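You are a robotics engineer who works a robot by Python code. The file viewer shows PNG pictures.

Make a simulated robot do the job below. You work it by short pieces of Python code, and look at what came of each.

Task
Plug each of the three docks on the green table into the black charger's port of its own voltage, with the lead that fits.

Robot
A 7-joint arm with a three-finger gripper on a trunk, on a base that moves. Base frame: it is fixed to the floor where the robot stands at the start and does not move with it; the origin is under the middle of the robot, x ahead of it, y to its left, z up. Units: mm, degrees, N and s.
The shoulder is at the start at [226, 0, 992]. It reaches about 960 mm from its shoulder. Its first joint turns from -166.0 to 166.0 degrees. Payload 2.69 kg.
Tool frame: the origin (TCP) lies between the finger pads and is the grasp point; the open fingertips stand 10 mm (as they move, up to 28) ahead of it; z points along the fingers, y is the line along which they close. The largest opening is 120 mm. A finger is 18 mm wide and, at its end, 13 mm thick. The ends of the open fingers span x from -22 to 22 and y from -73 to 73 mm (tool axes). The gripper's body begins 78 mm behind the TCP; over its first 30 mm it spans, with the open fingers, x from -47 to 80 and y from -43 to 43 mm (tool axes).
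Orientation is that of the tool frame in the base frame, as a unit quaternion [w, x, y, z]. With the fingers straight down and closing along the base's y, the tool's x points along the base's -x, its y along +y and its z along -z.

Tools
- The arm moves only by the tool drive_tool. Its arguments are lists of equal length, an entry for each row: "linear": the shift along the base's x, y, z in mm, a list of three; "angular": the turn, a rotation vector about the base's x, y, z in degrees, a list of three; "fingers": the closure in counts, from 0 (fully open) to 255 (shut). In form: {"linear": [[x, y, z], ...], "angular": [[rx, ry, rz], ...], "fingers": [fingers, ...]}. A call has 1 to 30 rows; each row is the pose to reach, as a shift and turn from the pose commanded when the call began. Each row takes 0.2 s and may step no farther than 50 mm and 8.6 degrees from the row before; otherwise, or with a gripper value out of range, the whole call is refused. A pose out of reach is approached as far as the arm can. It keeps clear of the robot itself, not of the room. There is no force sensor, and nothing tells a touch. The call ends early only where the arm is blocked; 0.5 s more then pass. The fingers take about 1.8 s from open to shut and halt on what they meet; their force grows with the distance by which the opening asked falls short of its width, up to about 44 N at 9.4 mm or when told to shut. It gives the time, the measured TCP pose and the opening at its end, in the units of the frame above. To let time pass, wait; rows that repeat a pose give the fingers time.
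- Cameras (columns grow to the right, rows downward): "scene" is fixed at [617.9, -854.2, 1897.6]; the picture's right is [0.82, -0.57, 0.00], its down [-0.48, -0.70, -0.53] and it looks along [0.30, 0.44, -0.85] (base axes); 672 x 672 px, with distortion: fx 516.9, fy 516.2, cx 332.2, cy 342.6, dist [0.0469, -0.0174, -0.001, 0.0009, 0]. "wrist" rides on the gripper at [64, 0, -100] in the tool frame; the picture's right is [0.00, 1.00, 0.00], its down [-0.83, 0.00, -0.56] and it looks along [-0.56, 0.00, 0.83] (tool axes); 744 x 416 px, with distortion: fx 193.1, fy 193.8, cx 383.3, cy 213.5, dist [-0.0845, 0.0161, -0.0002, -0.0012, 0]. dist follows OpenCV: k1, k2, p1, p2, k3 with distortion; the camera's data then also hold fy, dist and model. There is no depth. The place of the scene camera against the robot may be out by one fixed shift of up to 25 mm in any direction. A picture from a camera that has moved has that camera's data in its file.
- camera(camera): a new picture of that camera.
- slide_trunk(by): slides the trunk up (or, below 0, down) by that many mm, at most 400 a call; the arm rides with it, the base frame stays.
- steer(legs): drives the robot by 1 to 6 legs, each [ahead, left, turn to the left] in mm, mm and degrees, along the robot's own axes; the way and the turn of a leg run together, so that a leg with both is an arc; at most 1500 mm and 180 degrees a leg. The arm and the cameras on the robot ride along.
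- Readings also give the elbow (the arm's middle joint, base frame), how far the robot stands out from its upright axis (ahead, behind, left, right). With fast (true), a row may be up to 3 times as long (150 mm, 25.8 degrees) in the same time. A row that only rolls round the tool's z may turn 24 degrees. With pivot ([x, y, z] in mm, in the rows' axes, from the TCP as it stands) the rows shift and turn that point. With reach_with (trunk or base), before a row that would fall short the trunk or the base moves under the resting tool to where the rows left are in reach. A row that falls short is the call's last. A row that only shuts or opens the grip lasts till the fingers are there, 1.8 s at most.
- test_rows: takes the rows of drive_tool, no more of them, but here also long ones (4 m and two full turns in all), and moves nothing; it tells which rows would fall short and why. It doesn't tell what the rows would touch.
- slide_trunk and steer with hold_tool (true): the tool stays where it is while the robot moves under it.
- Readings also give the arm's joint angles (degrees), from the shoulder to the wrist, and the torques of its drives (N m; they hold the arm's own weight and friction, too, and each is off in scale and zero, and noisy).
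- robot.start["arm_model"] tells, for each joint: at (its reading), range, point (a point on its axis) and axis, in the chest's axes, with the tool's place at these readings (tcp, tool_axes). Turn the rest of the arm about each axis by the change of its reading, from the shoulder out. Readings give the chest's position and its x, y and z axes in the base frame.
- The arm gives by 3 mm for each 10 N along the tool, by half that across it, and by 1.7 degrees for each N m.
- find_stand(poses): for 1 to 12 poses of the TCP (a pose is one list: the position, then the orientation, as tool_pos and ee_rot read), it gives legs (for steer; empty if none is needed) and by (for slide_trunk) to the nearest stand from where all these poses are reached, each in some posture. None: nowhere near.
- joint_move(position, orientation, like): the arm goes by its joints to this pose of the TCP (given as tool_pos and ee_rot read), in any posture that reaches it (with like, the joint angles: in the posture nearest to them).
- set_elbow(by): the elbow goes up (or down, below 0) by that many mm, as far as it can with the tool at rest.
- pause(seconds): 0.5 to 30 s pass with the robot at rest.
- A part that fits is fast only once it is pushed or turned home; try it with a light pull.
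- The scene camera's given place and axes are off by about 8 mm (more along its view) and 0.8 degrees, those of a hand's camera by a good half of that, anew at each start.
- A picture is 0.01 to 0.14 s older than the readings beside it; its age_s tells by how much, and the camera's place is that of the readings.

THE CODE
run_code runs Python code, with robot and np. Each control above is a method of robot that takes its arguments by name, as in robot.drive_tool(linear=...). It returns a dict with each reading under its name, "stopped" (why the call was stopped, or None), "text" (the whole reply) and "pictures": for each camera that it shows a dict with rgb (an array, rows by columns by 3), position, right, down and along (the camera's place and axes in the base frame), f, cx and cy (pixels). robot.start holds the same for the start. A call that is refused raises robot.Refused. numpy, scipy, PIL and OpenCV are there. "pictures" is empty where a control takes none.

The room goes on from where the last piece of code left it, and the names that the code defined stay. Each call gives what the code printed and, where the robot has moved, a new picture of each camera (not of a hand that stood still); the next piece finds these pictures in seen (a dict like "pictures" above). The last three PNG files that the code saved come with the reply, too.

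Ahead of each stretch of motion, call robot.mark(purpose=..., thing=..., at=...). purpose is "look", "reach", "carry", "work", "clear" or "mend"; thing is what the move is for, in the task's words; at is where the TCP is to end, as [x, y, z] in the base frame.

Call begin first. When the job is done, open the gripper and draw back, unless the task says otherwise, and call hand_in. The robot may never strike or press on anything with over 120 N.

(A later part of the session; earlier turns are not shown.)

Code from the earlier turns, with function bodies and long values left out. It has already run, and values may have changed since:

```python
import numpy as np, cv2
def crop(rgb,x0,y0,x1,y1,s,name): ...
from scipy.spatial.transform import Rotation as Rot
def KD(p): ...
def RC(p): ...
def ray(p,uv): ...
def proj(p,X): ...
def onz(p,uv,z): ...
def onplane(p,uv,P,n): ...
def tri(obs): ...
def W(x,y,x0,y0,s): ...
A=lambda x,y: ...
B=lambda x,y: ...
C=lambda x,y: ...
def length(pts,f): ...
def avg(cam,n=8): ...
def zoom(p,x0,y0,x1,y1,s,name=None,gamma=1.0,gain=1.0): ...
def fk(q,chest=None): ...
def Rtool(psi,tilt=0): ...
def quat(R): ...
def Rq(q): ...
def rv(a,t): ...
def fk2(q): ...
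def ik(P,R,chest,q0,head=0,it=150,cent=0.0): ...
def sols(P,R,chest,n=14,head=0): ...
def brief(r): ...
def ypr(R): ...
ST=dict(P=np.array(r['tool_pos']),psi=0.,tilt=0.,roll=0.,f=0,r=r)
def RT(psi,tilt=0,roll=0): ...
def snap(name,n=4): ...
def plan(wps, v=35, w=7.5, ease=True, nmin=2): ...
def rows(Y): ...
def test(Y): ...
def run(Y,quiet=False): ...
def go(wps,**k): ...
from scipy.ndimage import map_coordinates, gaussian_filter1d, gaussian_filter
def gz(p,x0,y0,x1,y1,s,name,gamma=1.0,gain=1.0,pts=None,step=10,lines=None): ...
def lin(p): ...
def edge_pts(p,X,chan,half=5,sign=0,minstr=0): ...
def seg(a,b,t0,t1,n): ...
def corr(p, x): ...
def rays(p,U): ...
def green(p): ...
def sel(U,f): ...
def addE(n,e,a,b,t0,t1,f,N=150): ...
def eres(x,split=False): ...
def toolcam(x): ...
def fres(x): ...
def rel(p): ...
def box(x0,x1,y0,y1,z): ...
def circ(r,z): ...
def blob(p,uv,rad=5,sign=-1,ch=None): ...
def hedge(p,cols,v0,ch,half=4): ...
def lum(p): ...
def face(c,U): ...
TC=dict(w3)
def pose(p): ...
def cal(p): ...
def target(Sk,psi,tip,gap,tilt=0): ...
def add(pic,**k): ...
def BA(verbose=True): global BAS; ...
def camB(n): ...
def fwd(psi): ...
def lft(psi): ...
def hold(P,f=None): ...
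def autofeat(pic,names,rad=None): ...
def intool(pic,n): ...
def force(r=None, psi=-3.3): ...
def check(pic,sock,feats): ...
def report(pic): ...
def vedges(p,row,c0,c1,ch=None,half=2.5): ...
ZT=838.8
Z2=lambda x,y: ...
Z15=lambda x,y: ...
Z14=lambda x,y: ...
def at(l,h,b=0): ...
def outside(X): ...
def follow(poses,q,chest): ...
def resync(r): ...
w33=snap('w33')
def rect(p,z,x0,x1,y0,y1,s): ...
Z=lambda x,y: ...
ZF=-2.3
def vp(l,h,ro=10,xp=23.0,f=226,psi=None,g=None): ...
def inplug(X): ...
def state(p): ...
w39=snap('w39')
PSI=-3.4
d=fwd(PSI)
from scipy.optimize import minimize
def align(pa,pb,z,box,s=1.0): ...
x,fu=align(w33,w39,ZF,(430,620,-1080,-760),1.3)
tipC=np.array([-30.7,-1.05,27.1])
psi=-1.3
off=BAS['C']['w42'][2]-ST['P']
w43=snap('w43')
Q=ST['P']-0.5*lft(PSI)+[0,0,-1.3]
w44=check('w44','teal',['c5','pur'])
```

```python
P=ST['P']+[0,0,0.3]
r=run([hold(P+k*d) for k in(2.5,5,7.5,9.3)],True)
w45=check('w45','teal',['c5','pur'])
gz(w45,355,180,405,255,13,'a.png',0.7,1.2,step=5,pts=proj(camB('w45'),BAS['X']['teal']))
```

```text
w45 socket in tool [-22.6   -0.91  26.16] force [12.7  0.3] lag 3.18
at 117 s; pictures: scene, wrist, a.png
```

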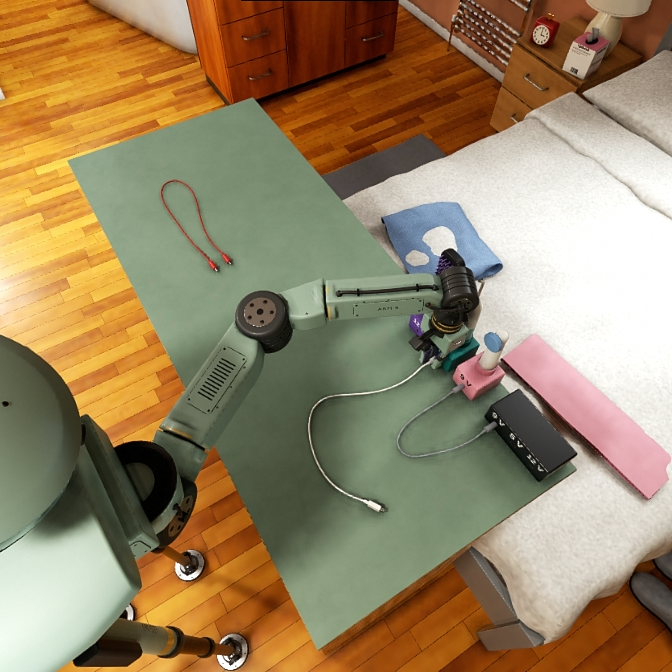

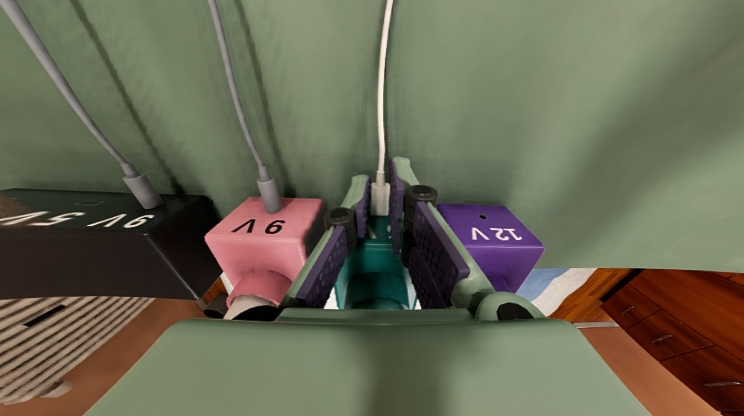

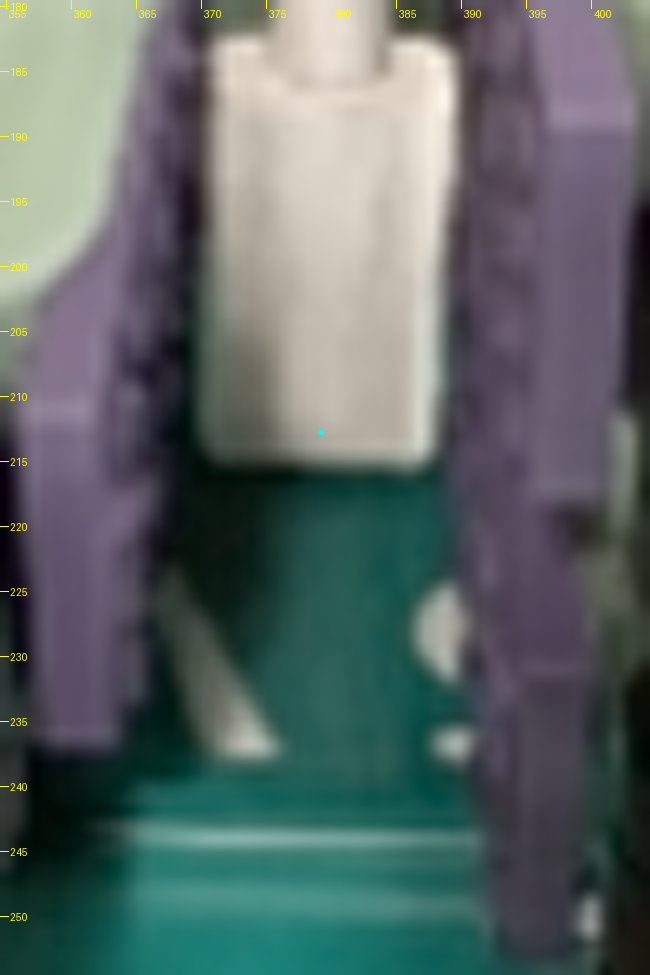

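```python
P=ST['P'].copy()
r=run([hold(P+k*d) for k in(1.5,1.5,-2,-5,-7.3)],True)
w46=check('w46','teal',['c5','pur'])
s9=avg('scene',6);gz(s9,345,485,405,525,16,'b.png',1.1,step=5)
```

```text
w46 socket in tool [-22.49  -0.89  25.96] force [-6.5 -1.1] lag -3.6
at 119 s; pictures: scene, wrist, b.png
```

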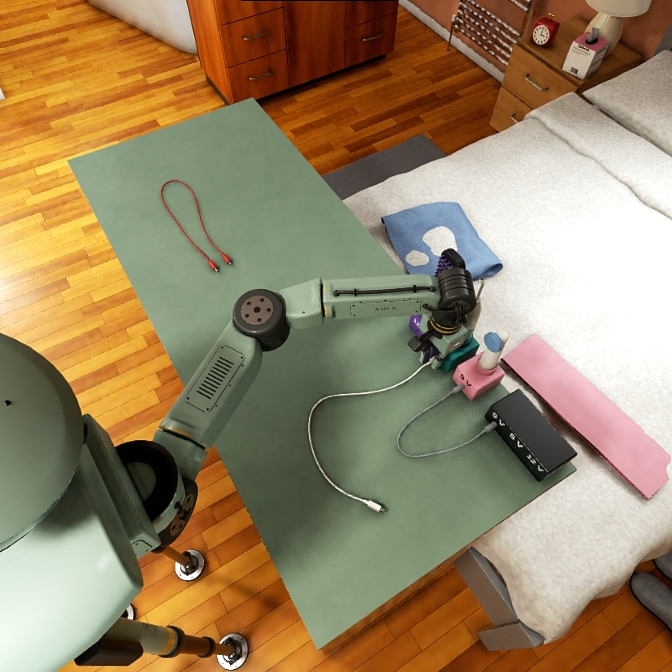

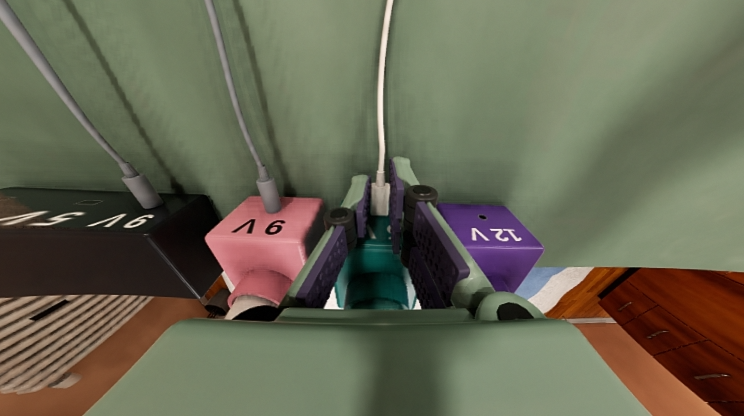

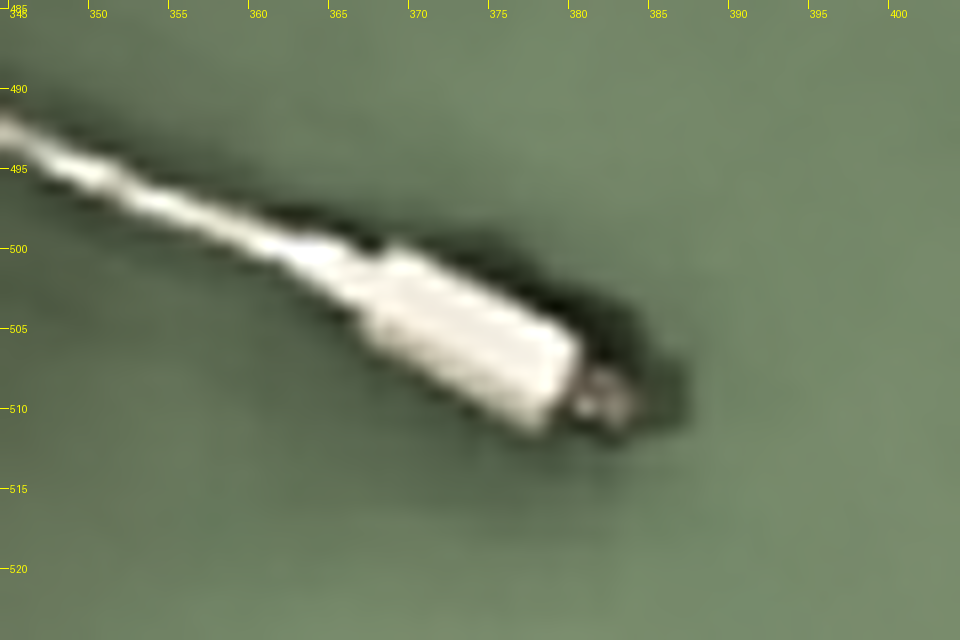

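```python
Z=lambda x,y:W(x,y,345,485,16)
Xr=onz(s9,Z(385,275),ZT+16)+[3.2,2.3,0];Xf=onz(s9,Z(568,370),ZT+16)+[3.2,2.3,0];hA=np.degrees(np.arctan2(*(Xf-Xr)[1::-1]));print(Xr,Xf,hA)
P=ST['P'].copy()
robot.mark(purpose='clear',thing='white lead, small plug',at=(P-12*d+[0,0,22]).tolist())
r=run([hold(P+1.0*d,200)],True)
Q=Xf-20*fwd(hA);Q[2]=905
robot.mark(purpose='reach',thing='white lead, big plug',at=Q.tolist())
Y=plan([[*(P-12*d+[0,0,20]),-1.3,0,0,190],[1050,-530,930,-14,0,0,185],[900,-640,925,hA+8,0,0,185],[*Q,hA,0,0,185]]);print(len(Y));test(Y)
r=run(Y)
w47=snap('w47');print(pose(w47)[0],ypr(pose(w47)[1]))
gz(w47,345,135,415,225,11,'a.png',1.0,1.0,step=5)
```

```text
[ 836.58 -665.26  854.8 ] [ 848.33 -687.22  854.8 ] -61.85548680572458
12
every row is in reach
t 122.3 pos [839.9, -669.6, 904.3] ypr [-62.01  -0.26  -0.02] open 31.9 stop None
  q [-36.6, 102.4, 76.9, 125.2, -107.8, -93.5, -28.9] tau [0.14, 11.62, -9.38, -2.29, -0.04, -0.1, 0.03] chest [409.2, -489.7, 1024.3]
  err [ 1.01 -0.02 -0.7 ]
[ 839.92 -670.04  904.42] [-62.07  -0.22  -0.04]
at 122 s; pictures: scene, wrist, a.png
```

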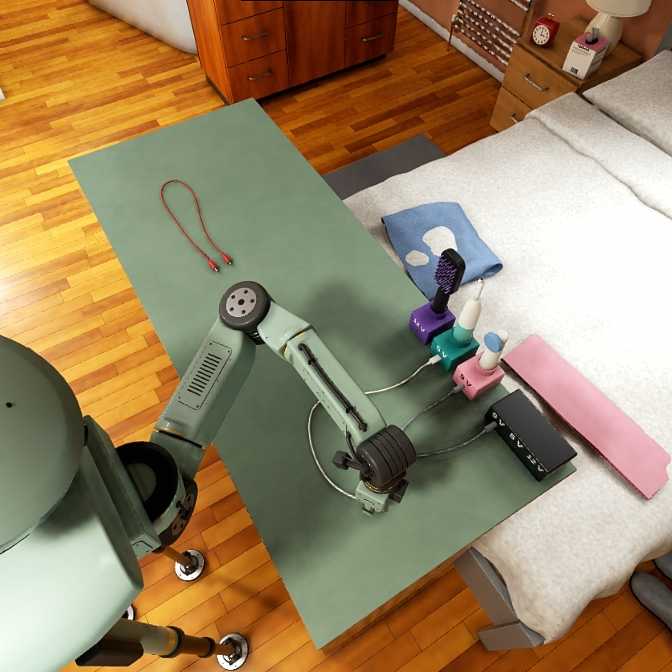

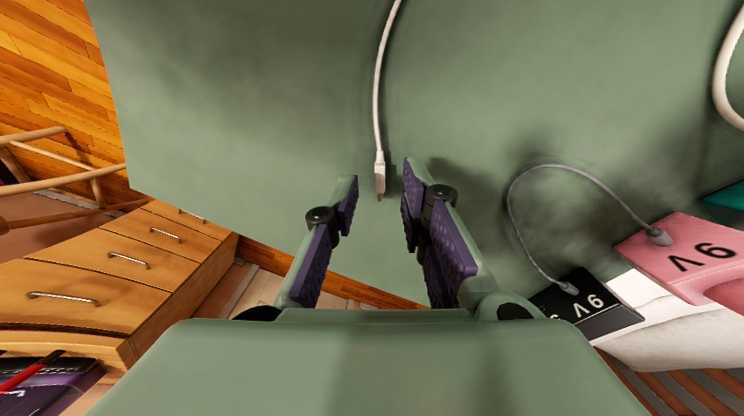

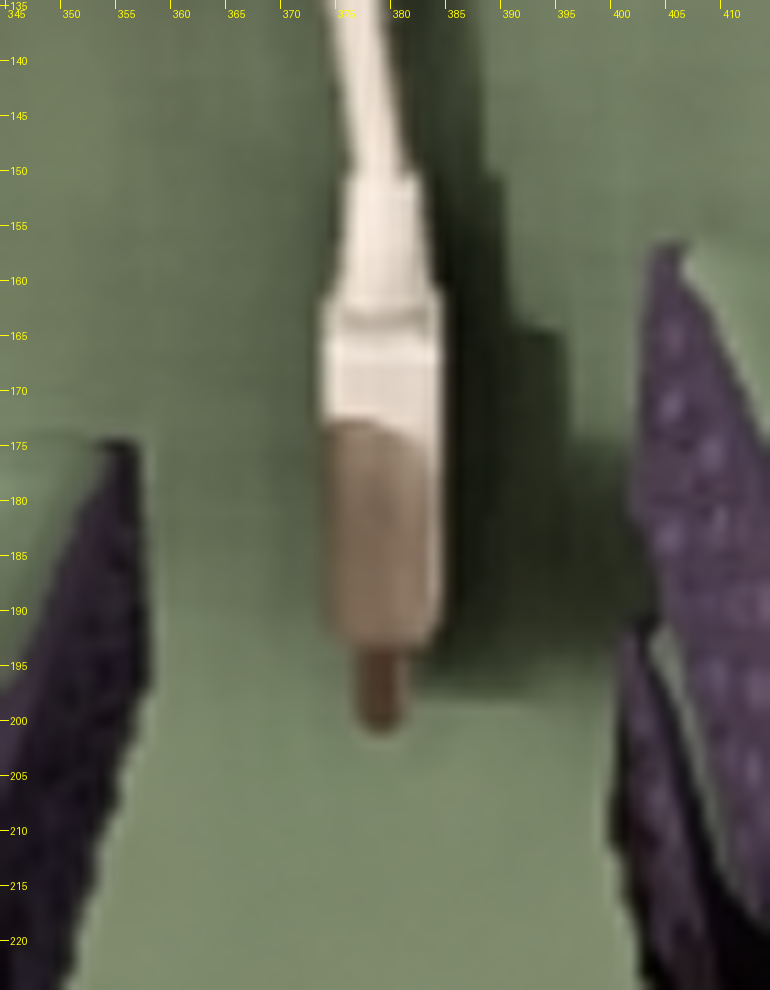

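```python
c=cal(w47);Pm,Rp=pose(w47);Xs={}
for n,uv,h in[('rearL',(373.8,165.7),16.5),('rearR',(384.7,165.7),16.5),('frontL',(373.9,191),16),('frontR',(384.4,191),16),('front',(379.2,193.4),16.5),('tip',(379.2,201.3),14.3)]:
    X=onz(c,uv,ZT+h);Xs[n]=X;print(n,X,Rp.T@(X-Pm))
hd=np.degrees(np.arctan2(*(Xs['tip']-(Xs['rearL']+Xs['rearR'])/2)[1::-1]));print(hd)
O=Xs['front']+4.2*lft(hd);O[2]=ZT;G=17.7;OFF=(Pm-ST['P'])*0.7
FA=217
robot.mark(purpose='work',thing='white lead, big plug: lay it flat and grip it',at=vp(11,9.8)[:3])
Y1=plan([vp(-22,24,ro=8,f=FA,xp=22),vp(-25.5,15,f=FA,xp=22)],v=12,w=4)
Y2=[vp(l,h,f=FA,xp=22) for l,h in[(-25,10.6),(-21.4,10.7),(-18,12.4),(-13,13.3),(-8,12.7),(-4,11.4),(0,10.3),(4,9.9),(8,9.8),(11,9.8)]]
r=run(np.r_[Y1,Y2])
w48=snap('w48');print('F edge',state(w48),ypr(pose(w48)[1]))
gz(w48,355,155,410,235,13,'a.png',0.9,1.0,step=5)
```

```text
rearL [ 831.5 -665.7  855.3] [ 7.59 -5.38 49.16]
rearR [ 839.26 -661.49  855.3 ] [ 7.67  3.45 49.15]
frontL [ 842.08 -686.3   854.8 ] [-15.57  -5.68  49.57]
frontR [ 850.17 -681.92  854.8 ] [-15.49   3.52  49.56]
front [ 847.15 -685.94  855.3 ] [-17.63  -1.03  49.06]
tip [ 851.47 -694.17  853.1 ] [-26.93  -1.07  51.22]
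-62.25638128830714
t 125.6 pos [838.0, -666.7, 874.9] ypr [-62.38  -0.2   10.07] open 18.2 stop None
  q [-34.5, 104.9, 82.3, 131.2, -98.2, -91.8, -35.3] tau [0.71, 11.64, -9.04, -1.67, 0.31, -0.06, 0.0] chest [410.1, -490.2, 1025.9]
  err [ 0.61 -1.18 -1.62]
F edge [20.97 11.23  8.9 ] [-62.39  -0.23  10.  ]
at 126 s; pictures: scene, wrist, a.png
```

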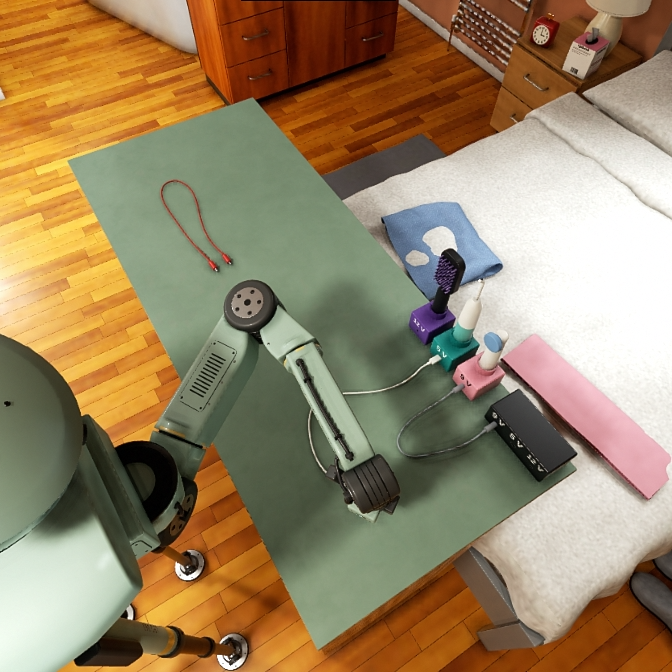

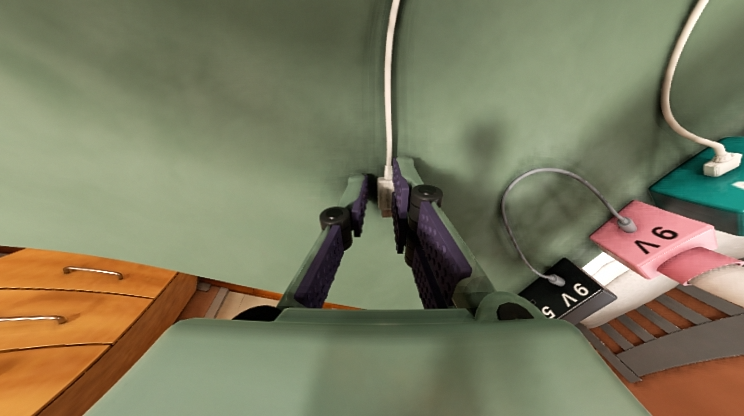

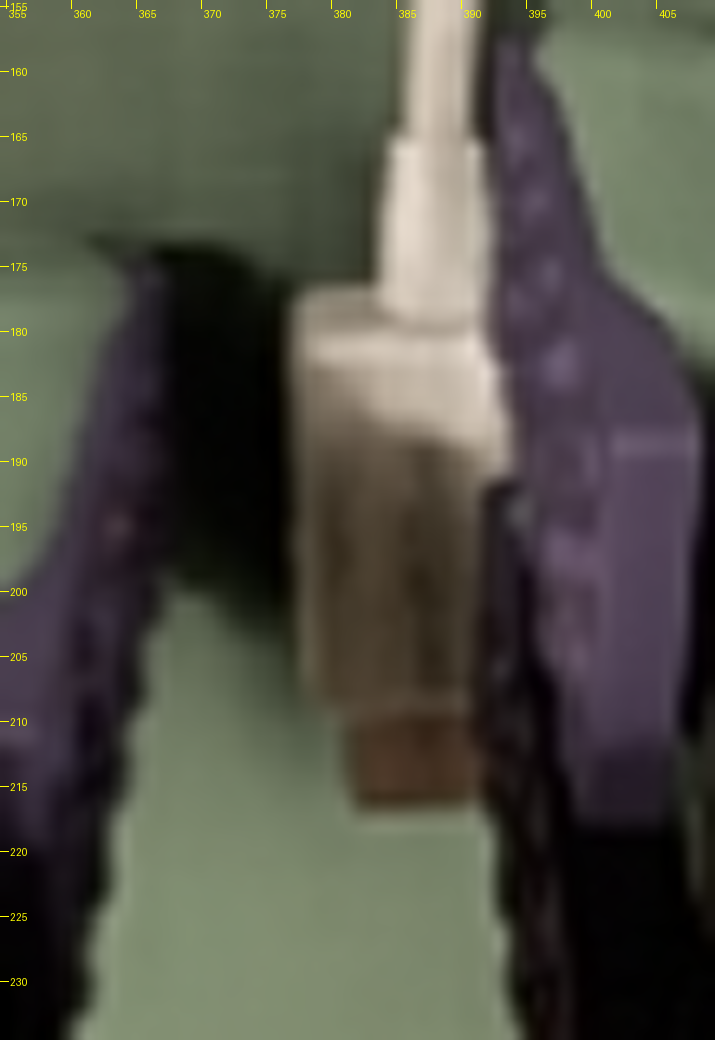

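```python
c=cal(w48);Pm,Rp=pose(w48)
Xr=onz(c,(376.7,182),ZT+7.7);Xf=onz(c,(378.0,208),ZT+7.7);Xff=onz(c,(384,209.6),ZT+8.3);print(Rp.T@(Xr-Pm),Rp.T@(Xf-Pm),Rp.T@(Xff-Pm),inplug(Xr),inplug(Xf))
h2=np.degrees(np.arctan2(*(Xf-Xr)[1::-1]));print(h2)
hd=h2-0.3;O=Xf+((Xff-Xf)@fwd(hd))*fwd(hd);O[2]=ZT;G=18.1
s_=state(w48);print('now',s_);OFF=pose(w48)[0]-ST['P'];print(OFF)
k=dict(f=FA,xp=23.2)
Y=[vp(s_[1]+2,9.5,ro=11,**k),vp(15.5,9.7,ro=12,**k),vp(18,9.7,ro=12,**k),vp(20,9.4,ro=12,**k),vp(20.5,7,ro=9,**k),vp(20.5,4,ro=4,**k),vp(20.5,1.3,ro=0,**k)]
r=run(Y)
w49=snap('w49');print('F edge',state(w49),ypr(pose(w49)[1]))
gz(w49,355,155,410,235,13,'a.png',0.9,1.0,step=5)
```

```text
[ 2.67 -2.56 28.72] [-19.91  -1.71  28.77] [-21.54   3.11  29.01] [23.68 -0.13  7.7 ] [1.09 0.66 7.7 ]
-60.23820227425616
now [21.34 11.36  8.93]
[ 1.44 -1.19 -1.3 ]
t 127.5 pos [850.0, -658.5, 874.7] ypr [-60.67   0.26   0.02] open 18.2 stop None
  q [-38.7, 100.5, 81.2, 126.2, -103.6, -90.6, -28.1] tau [-0.61, 11.46, -7.02, -1.0, 0.4, -0.4, -0.01] chest [409.4, -489.8, 1025.2]
  err [ 1.06 -1.25  3.8 ]
F edge [23.01 20.44  6.05] [-60.67   0.19  -0.03]
at 128 s; pictures: scene, wrist, a.png
```

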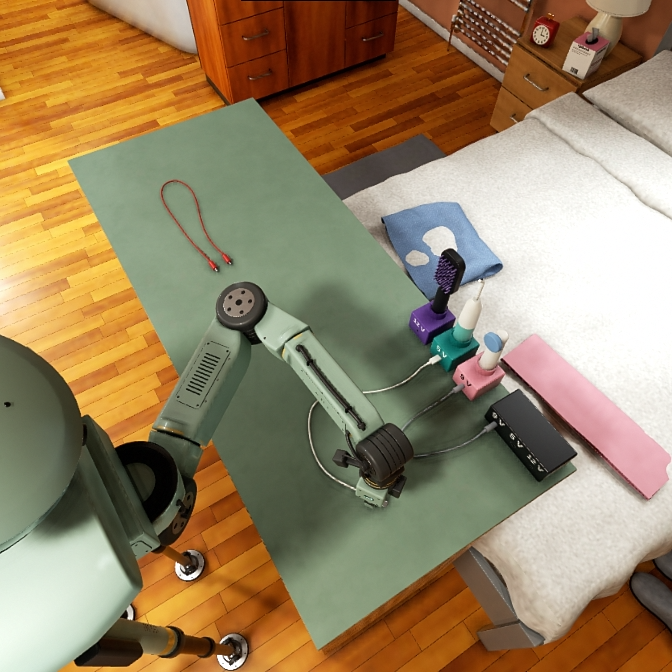

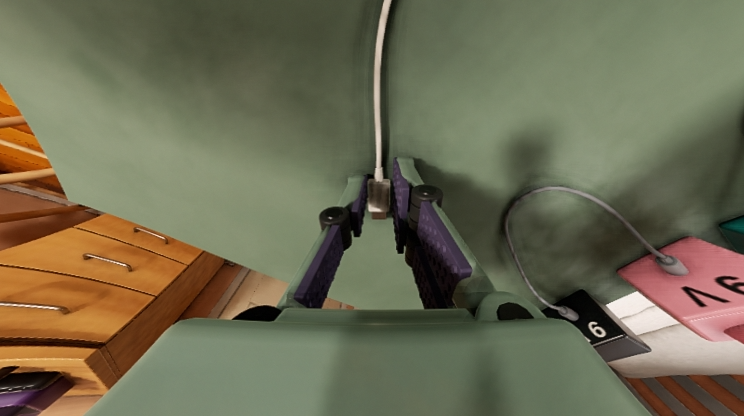

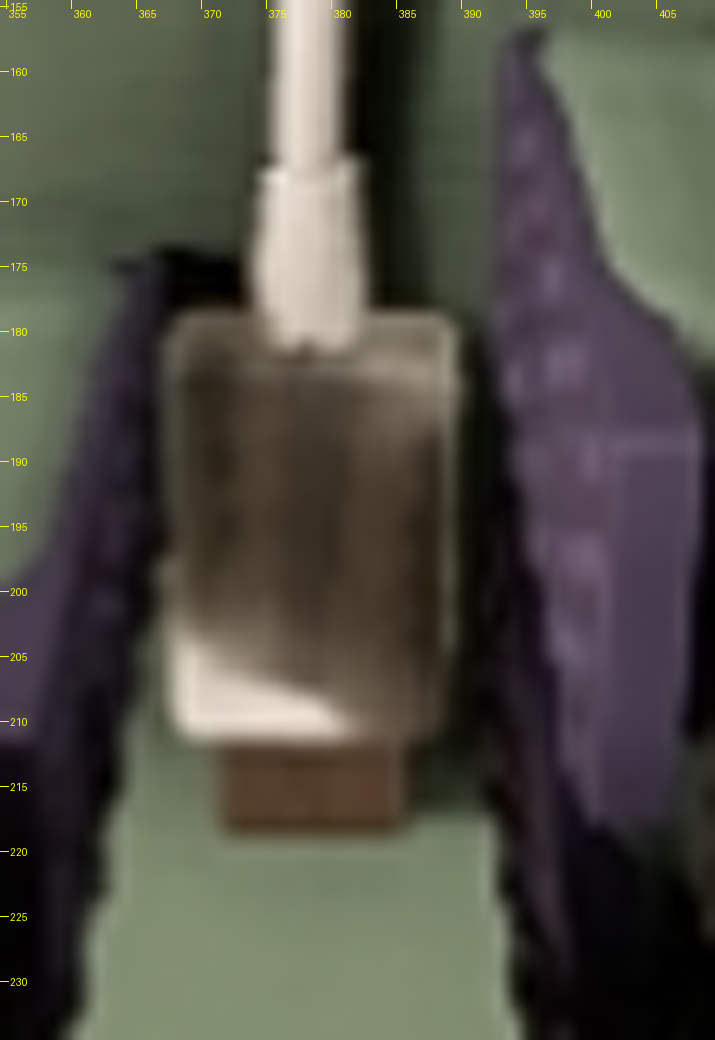

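```python
P=ST['P'].copy();L=lft(hd)
r=run([hold(P+[0,0,4.2]-0.4*L),hold(P+[0,0,4.4]-1.4*L),hold(P+[0,0,2]-1.3*L),hold(P+[0,0,0]-1.1*L)])
w50=snap('w50');print('F edge',state(w50),ypr(pose(w50)[1]))
gz(w50,355,155,410,235,13,'a.png',0.9,1.0,step=5)
```

```text
t 128.6 pos [848.0, -657.2, 874.7] ypr [-60.67   0.16  -0.04] open 18.2 stop None
  q [-38.6, 100.4, 81.2, 126.3, -103.6, -90.7, -28.3] tau [0.65, 10.57, -6.92, -1.67, 0.73, 0.28, -0.02] chest [409.0, -489.6, 1025.3]
  err [0.01 0.59 3.8 ]
F edge [24.86 18.92  6.39] [-60.7    0.1   -0.08]
at 129 s; pictures: scene, wrist, a.png
```

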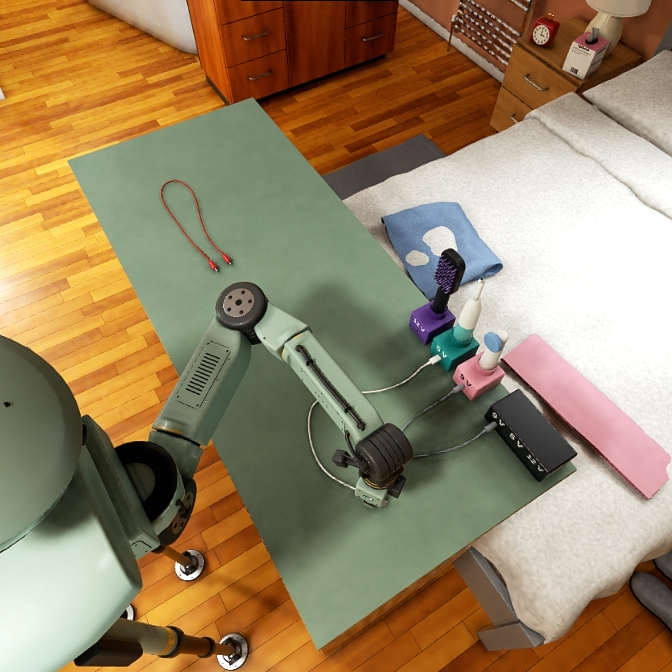

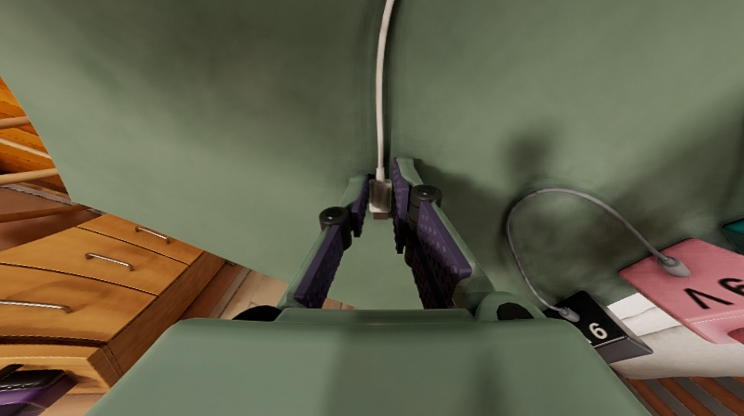

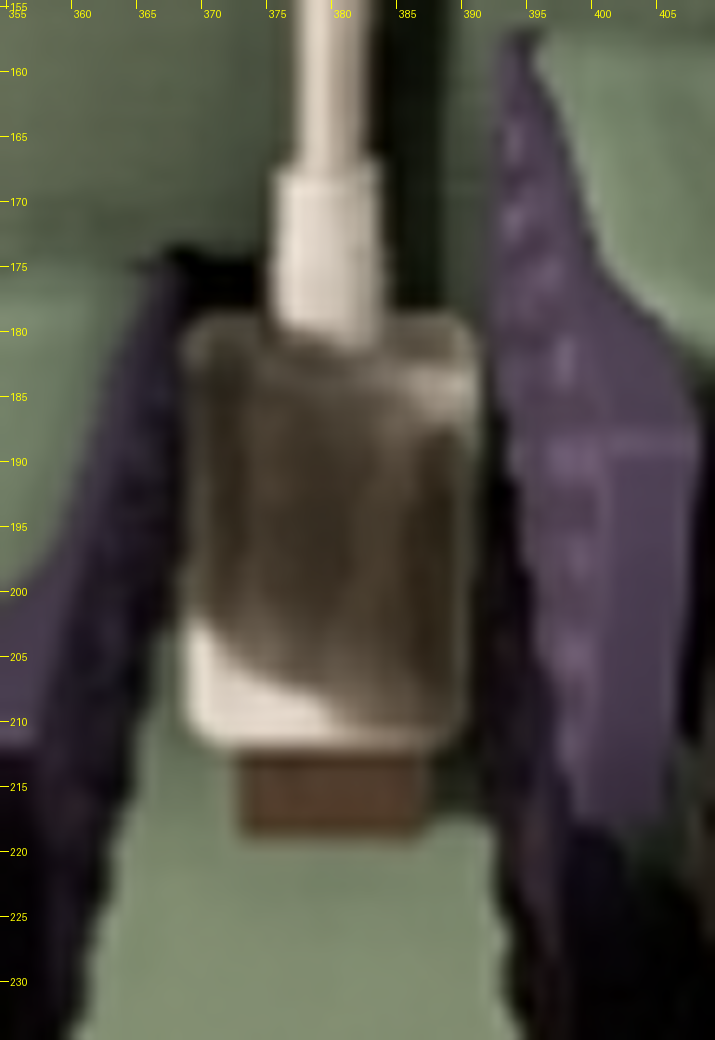

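```python
OFF=np.array([0.6,-0.3,-1.2])
k=dict(f=FA,xp=23.9)
r=run([vp(18.9,7.2,ro=0,**k),vp(18.6,8.0,ro=2,**k),vp(18.6,7.0,ro=8,**k),vp(18.7,4.5,ro=6,**k),vp(18.9,1.6,ro=0,**k)])
w51=snap('w51');print('F edge',state(w51),ypr(pose(w51)[1]))
gz(w51,355,155,410,235,13,'a.png',0.9,1.0,step=5)
```

```text
t 130.0 pos [849.9, -659.5, 872.1] ypr [-60.83  -0.31   0.08] open 18.2 stop None
  q [-38.2, 100.4, 81.9, 126.2, -103.2, -90.6, -28.3] tau [0.84, 12.85, -9.38, -0.98, 0.17, 0.02, -0.05] chest [409.1, -490.2, 1026.2]
  err [ 1.85 -1.19  1.  ]
F edge [22.74 19.84  2.96] [-60.88  -0.27   0.06]
at 130 s; pictures: scene, wrist, a.png
```

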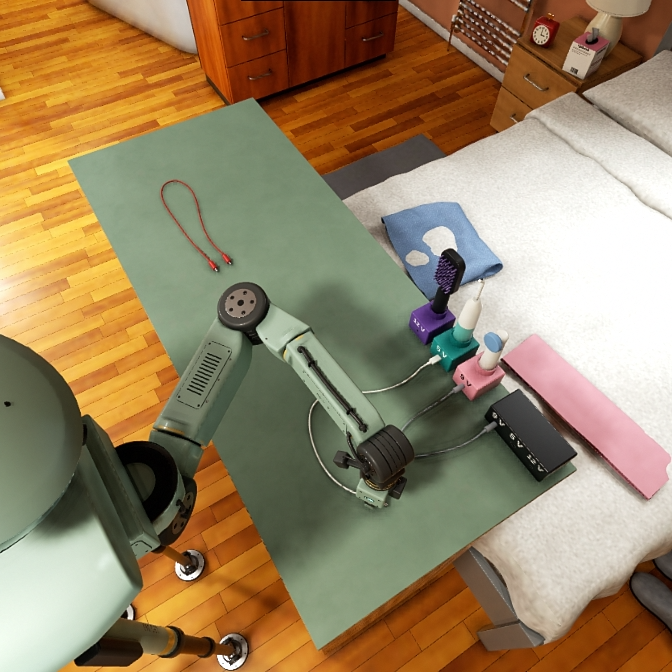

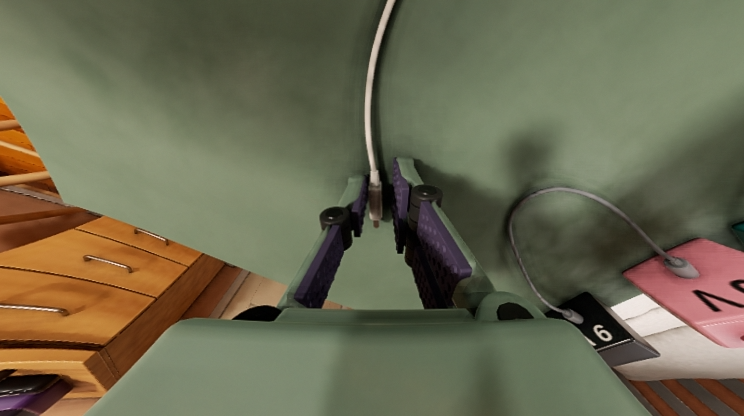

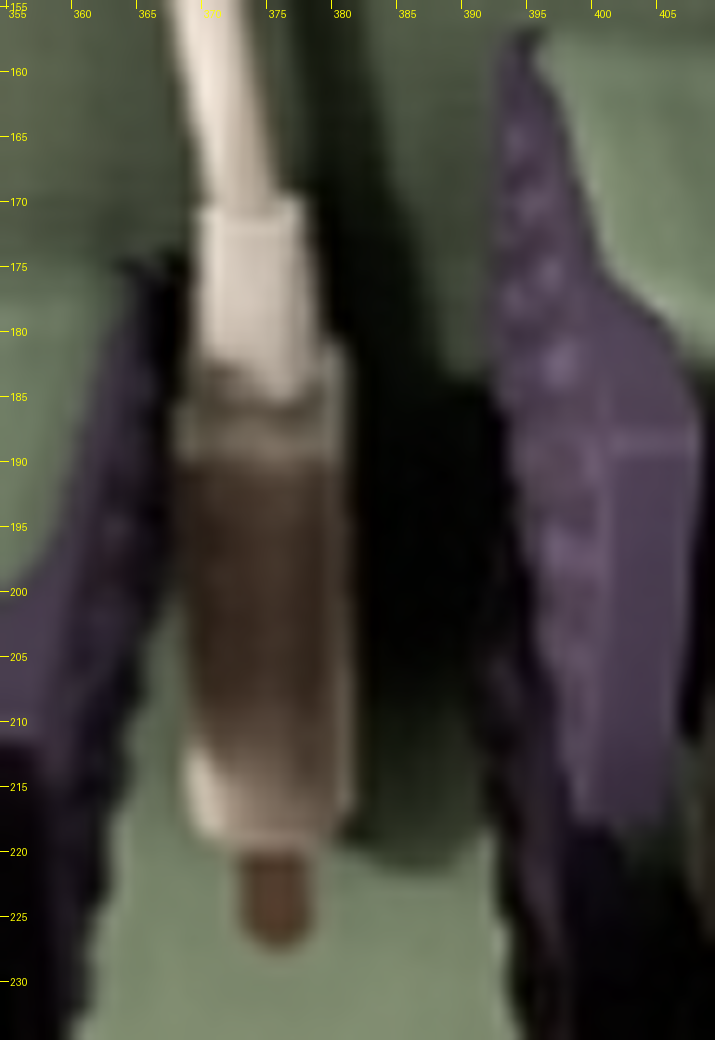

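```python
c=cal(w51);Pm,Rp=pose(w51);Xs={}
for n,uv,h in[('rear',(374.2,189),16.6),('front',(375.0,220),16.6),('tip',(375.7,227.7),14.3)]:
    X=onz(c,uv,ZT+h);Xs[n]=X;print(n,X,Rp.T@(X-Pm))
h2=np.degrees(np.arctan2(*(Xs['tip']-Xs['rear'])[1::-1]));print(h2)
hd=h2+0.8;O=Xs['front']+4.2*lft(hd);O[2]=ZT;G=17.6;FL=30.0;OFF=np.array([1.2,-0.9,-0.5]);FA=218
s_=state(w51);print(s_)
robot.mark(purpose='mend',thing='white lead, big plug: lay it flat and grip it',at=vp(12,8.6,ro=16)[:3])
k=dict(xp=23.3)
Y=[vp(s_[1]+1,11,ro=0,f=205,**k),vp(s_[1]+1,20,ro=2,f=205,**k),vp(4,25,ro=7,f=205,**k),vp(-9,25,ro=12,f=205,**k),vp(-21,23,ro=16,f=FA,**k),vp(-26,16,ro=16,f=FA,**k)]
Y+=[vp(l,h,ro=16,f=FA,**k) for l,h in[(-25,10.4),(-21,10.0),(-17.5,11.2),(-13,12),(-8,11.4),(-4,10.2),(0,9.3),(4,9.0),(8,8.9),(12,8.9)]]
r=run(Y)
w52=snap('w52');print('F edge',state(w52),ypr(pose(w52)[1]))
gz(w52,355,155,410,235,13,'a.png',0.7,1.1,step=5)
```

```text
rear [ 844.93 -658.07  855.4 ] [ 3.45 -3.92 15.86]
front [ 857.62 -680.44  855.4 ] [-22.27  -3.72  15.74]
tip [ 862.35 -688.2   853.1 ] [-31.36  -3.36  18.  ]
-59.96363672526669
[21.95  8.99  2.46]
t 133.5 pos [843.7, -660.3, 874.3] ypr [-59.16  -0.23  16.  ] open 17.0 stop None
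  q [-33.1, 109.0, 84.5, 132.6, -95.6, -91.7, -40.9] tau [0.43, 12.13, -8.94, -1.58, 0.33, -0.33, -0.01] chest [409.1, -490.3, 1024.4]
  err [-0.33 -0.49 -0.31]
F edge [23.99 11.62  9.22] [-59.19  -0.2   16.01]
at 134 s; pictures: scene, wrist, a.png
```

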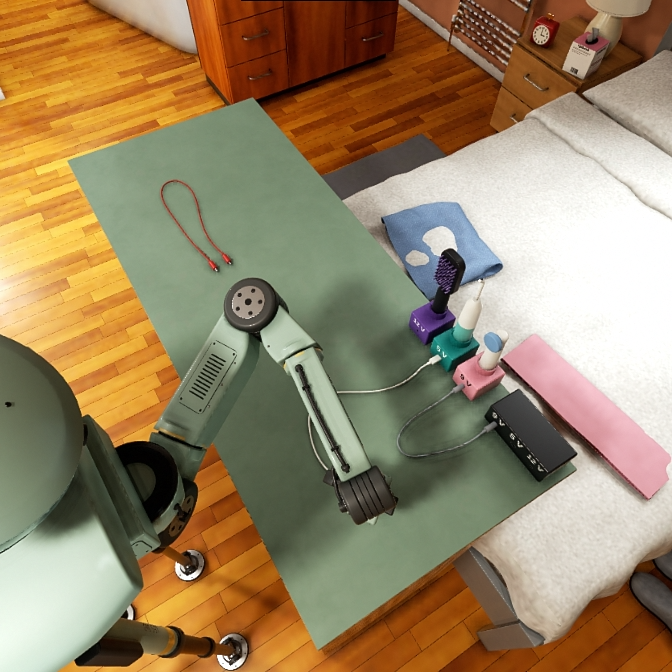

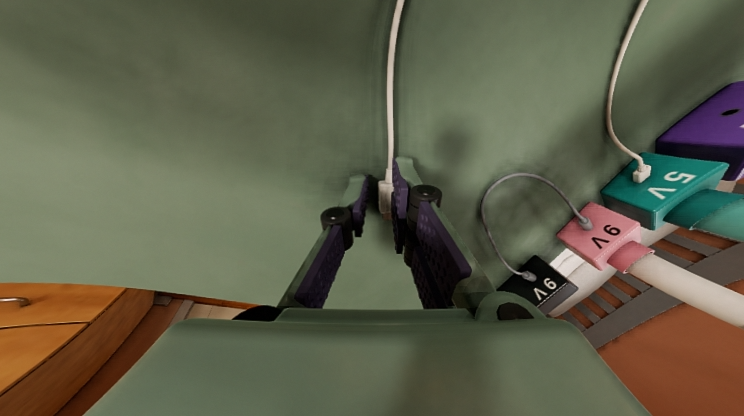

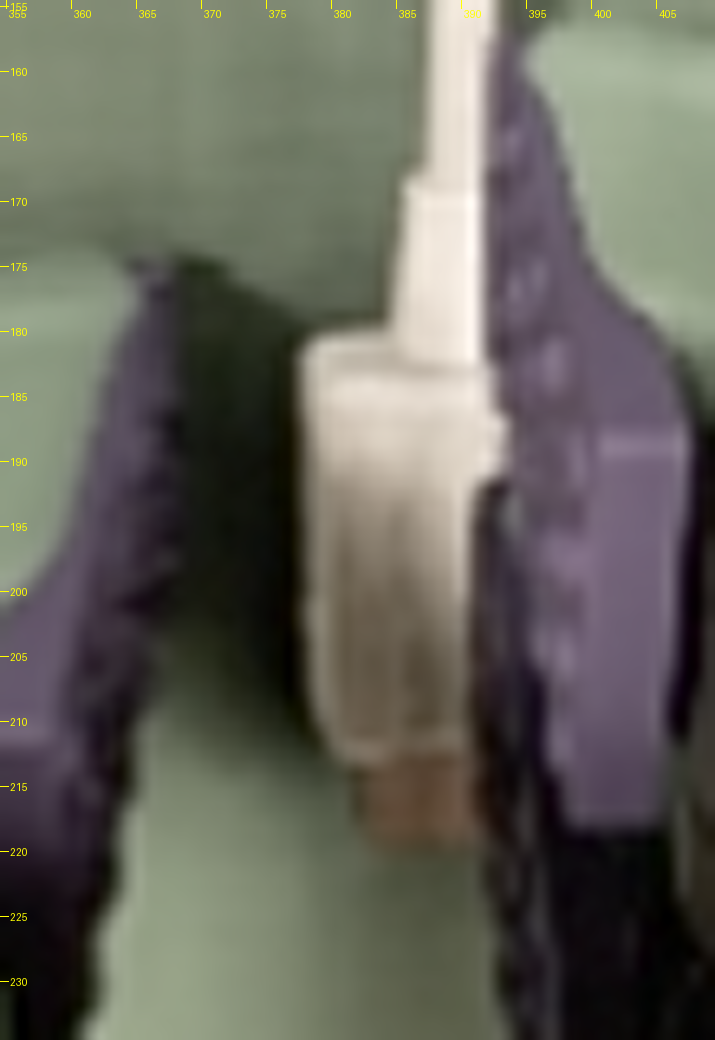

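```python
FA=217
r=run([hold(ST['P'],FA)])
w53=snap('w53');print('F edge',state(w53),ypr(pose(w53)[1]))
gz(w53,355,155,410,235,13,'a.png',0.7,1.1,step=5)
for p in(w48,w52,w53):print(vedges(p,163,380,392.3,half=1.5)[1],vedges(p,180,367.3,392.3,half=1.8))
```

```text
t 133.8 pos [843.7, -660.3, 874.4] ypr [-59.16  -0.23  16.  ] open 17.0 stop None
  q [-33.1, 109.0, 84.5, 132.6, -95.6, -91.7, -41.0] tau [0.92, 11.99, -8.5, -2.09, 0.43, -0.3, -0.02] chest [409.1, -490.2, 1024.4]
  err [-0.33 -0.49 -0.21]
F edge [23.99 11.54  9.34] [-59.19  -0.19  16.04]
391.15000000000003 [np.float64(367.0), np.float64(391.8)]
391.7 [np.float64(366.15000000000003), np.float64(391.6)]
391.7 [np.float64(366.2), np.float64(391.6)]
at 134 s; pictures: scene, wrist, a.png
```

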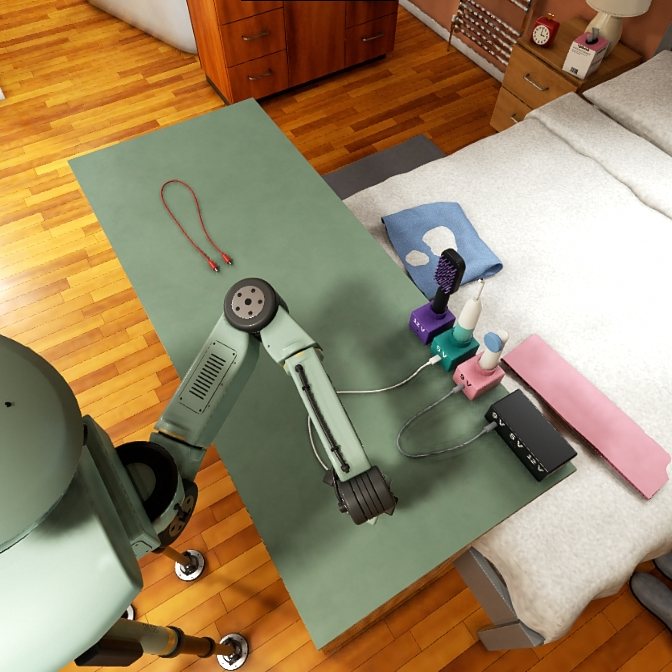

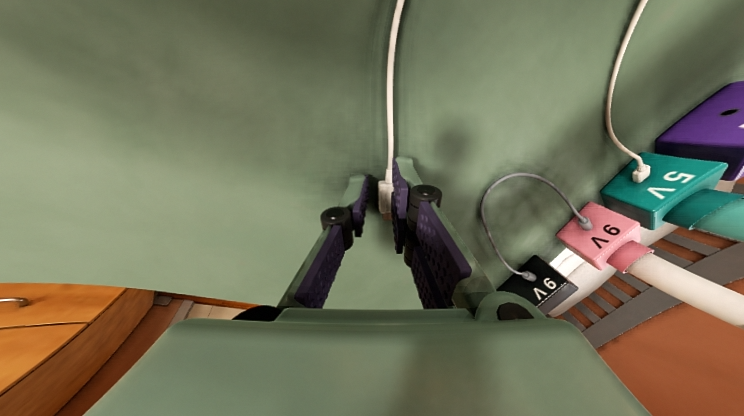

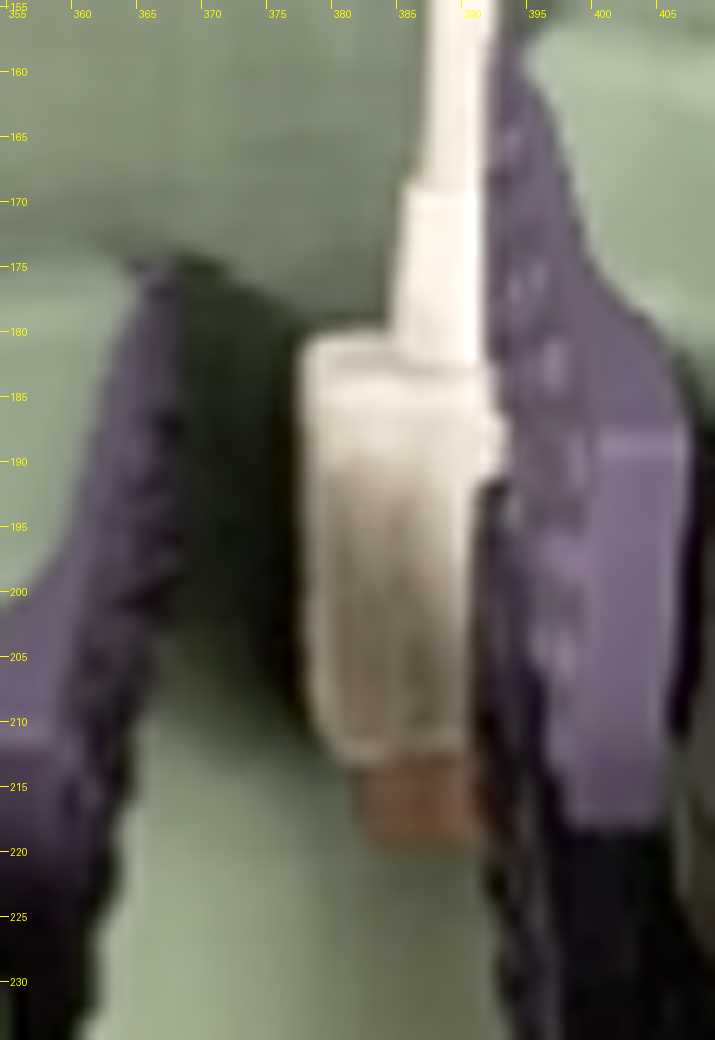

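```python
FA=217;G=16.9
c=cal(w53);Pm,Rp=pose(w53)
Xr=onz(c,(377.6,185),ZT+7.7);Xf=onz(c,(378.4,210),ZT+7.7);Xff=onz(c,(384,212.8),ZT+8.3);print(Rp.T@(Xr-Pm),Rp.T@(Xf-Pm),Rp.T@(Xff-Pm),inplug(Xr),inplug(Xf))
h2=np.degrees(np.arctan2(*(Xf-Xr)[1::-1]));print(h2)
hd=h2-0.4;O=Xf+((Xff-Xf)@fwd(hd))*fwd(hd);O[2]=ZT
s_=state(w53);print('now',s_);OFF=Pm-ST['P'];print(OFF)
k=dict(f=FA,xp=s_[0]-0.5,ro=16)
r=run([vp(s_[1]+2.2,9.0,**k),vp(s_[1]+4.4,8.8,**k),vp(s_[1]+6.6,8.7,**k),vp(s_[1]+8.8,8.6,**k)])
w54=snap('w54');print('F edge',state(w54),ypr(pose(w54)[1]))
gz(w54,355,155,410,235,13,'a.png',0.7,1.1,step=5)
```

```text
[ 0.3  -1.91 28.63] [-21.76  -1.39  28.7 ] [-24.87   3.15  29.37] [24.3   0.87  7.7 ] [2.24 1.37 7.7 ]
-57.85560969427106
now [24.78 10.17  9.24]
[ 0.47 -0.62 -0.07]
t 134.9 pos [854.0, -657.4, 873.6] ypr [-58.4   -0.12  16.01] open 17.0 stop None
  q [-33.7, 108.7, 84.9, 131.7, -95.2, -91.7, -40.2] tau [-0.06, 11.38, -9.09, -2.03, 0.43, -0.31, 0.03] chest [409.1, -490.2, 1024.4]
  err [ 2.12 -1.65 -0.38]
F edge [23.46 19.93  8.54] [-58.38  -0.13  16.07]
at 135 s; pictures: scene, wrist, a.png
```

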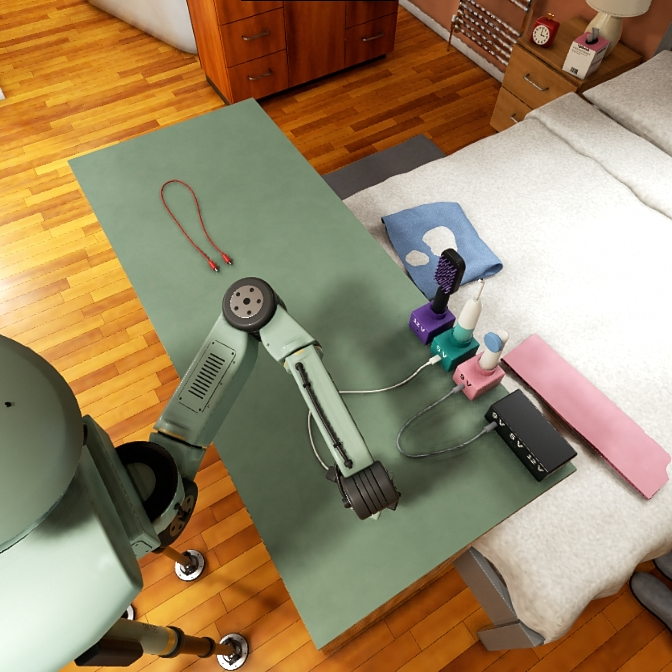

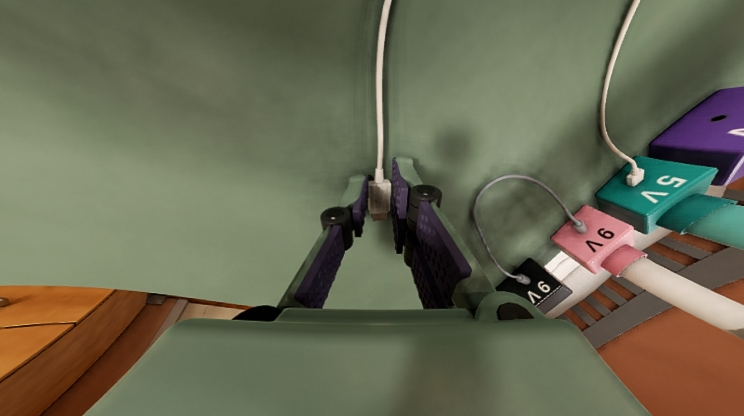

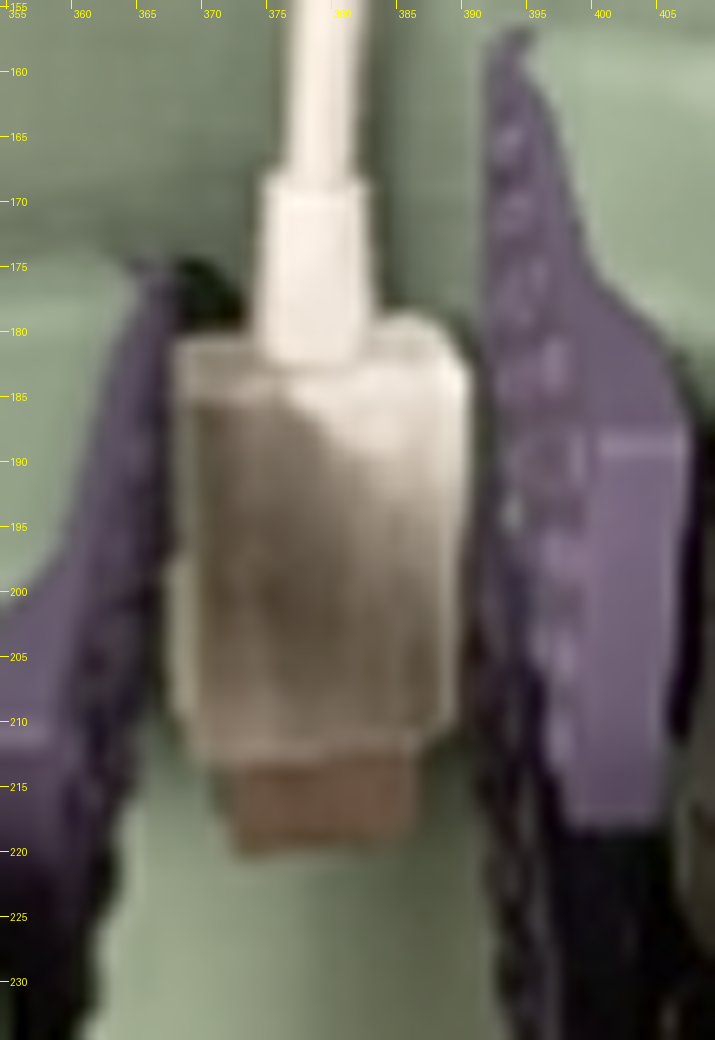

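```python
Pm,Rp=pose(w54)
Tp=ST['P']+ST['R']@[0,-G/2,FL];hT=(Pm+Rp@[0,-G/2,FL])[2]-ZT;print('thumb tip height',hT)
def tp(dh,ro,dl=0,f=FA): return [*(Tp+[0,0,dh]+dl*lft(hd)-RT(hd,0,ro)@[0,-G/2,FL]),hd,0,ro,f]
r=run([tp(0,12,-0.1),tp(-0.3,8,-0.1),tp(-1.2,4,0),tp(-2.4,0,0),tp(-3.2,0,0)])
w55=snap('w55');print('F edge',state(w55),ypr(pose(w55)[1]))
gz(w55,355,155,410,235,13,'a.png',0.7,1.1,step=5)
```

```text
thumb tip height 3.864061543675575
t 136.3 pos [860.1, -652.0, 869.9] ypr [-58.41   0.16  -0.04] open 17.1 stop None
  q [-39.7, 101.2, 82.7, 125.2, -103.2, -89.3, -28.0] tau [0.83, 12.87, -8.97, -1.37, 0.12, 0.02, -0.12] chest [409.1, -489.3, 1025.6]
  err [ 0.91 -0.78  0.28]
F edge [23.55 20.    0.78] [-58.48   0.16  -0.09]
at 136 s; pictures: scene, wrist, a.png
```

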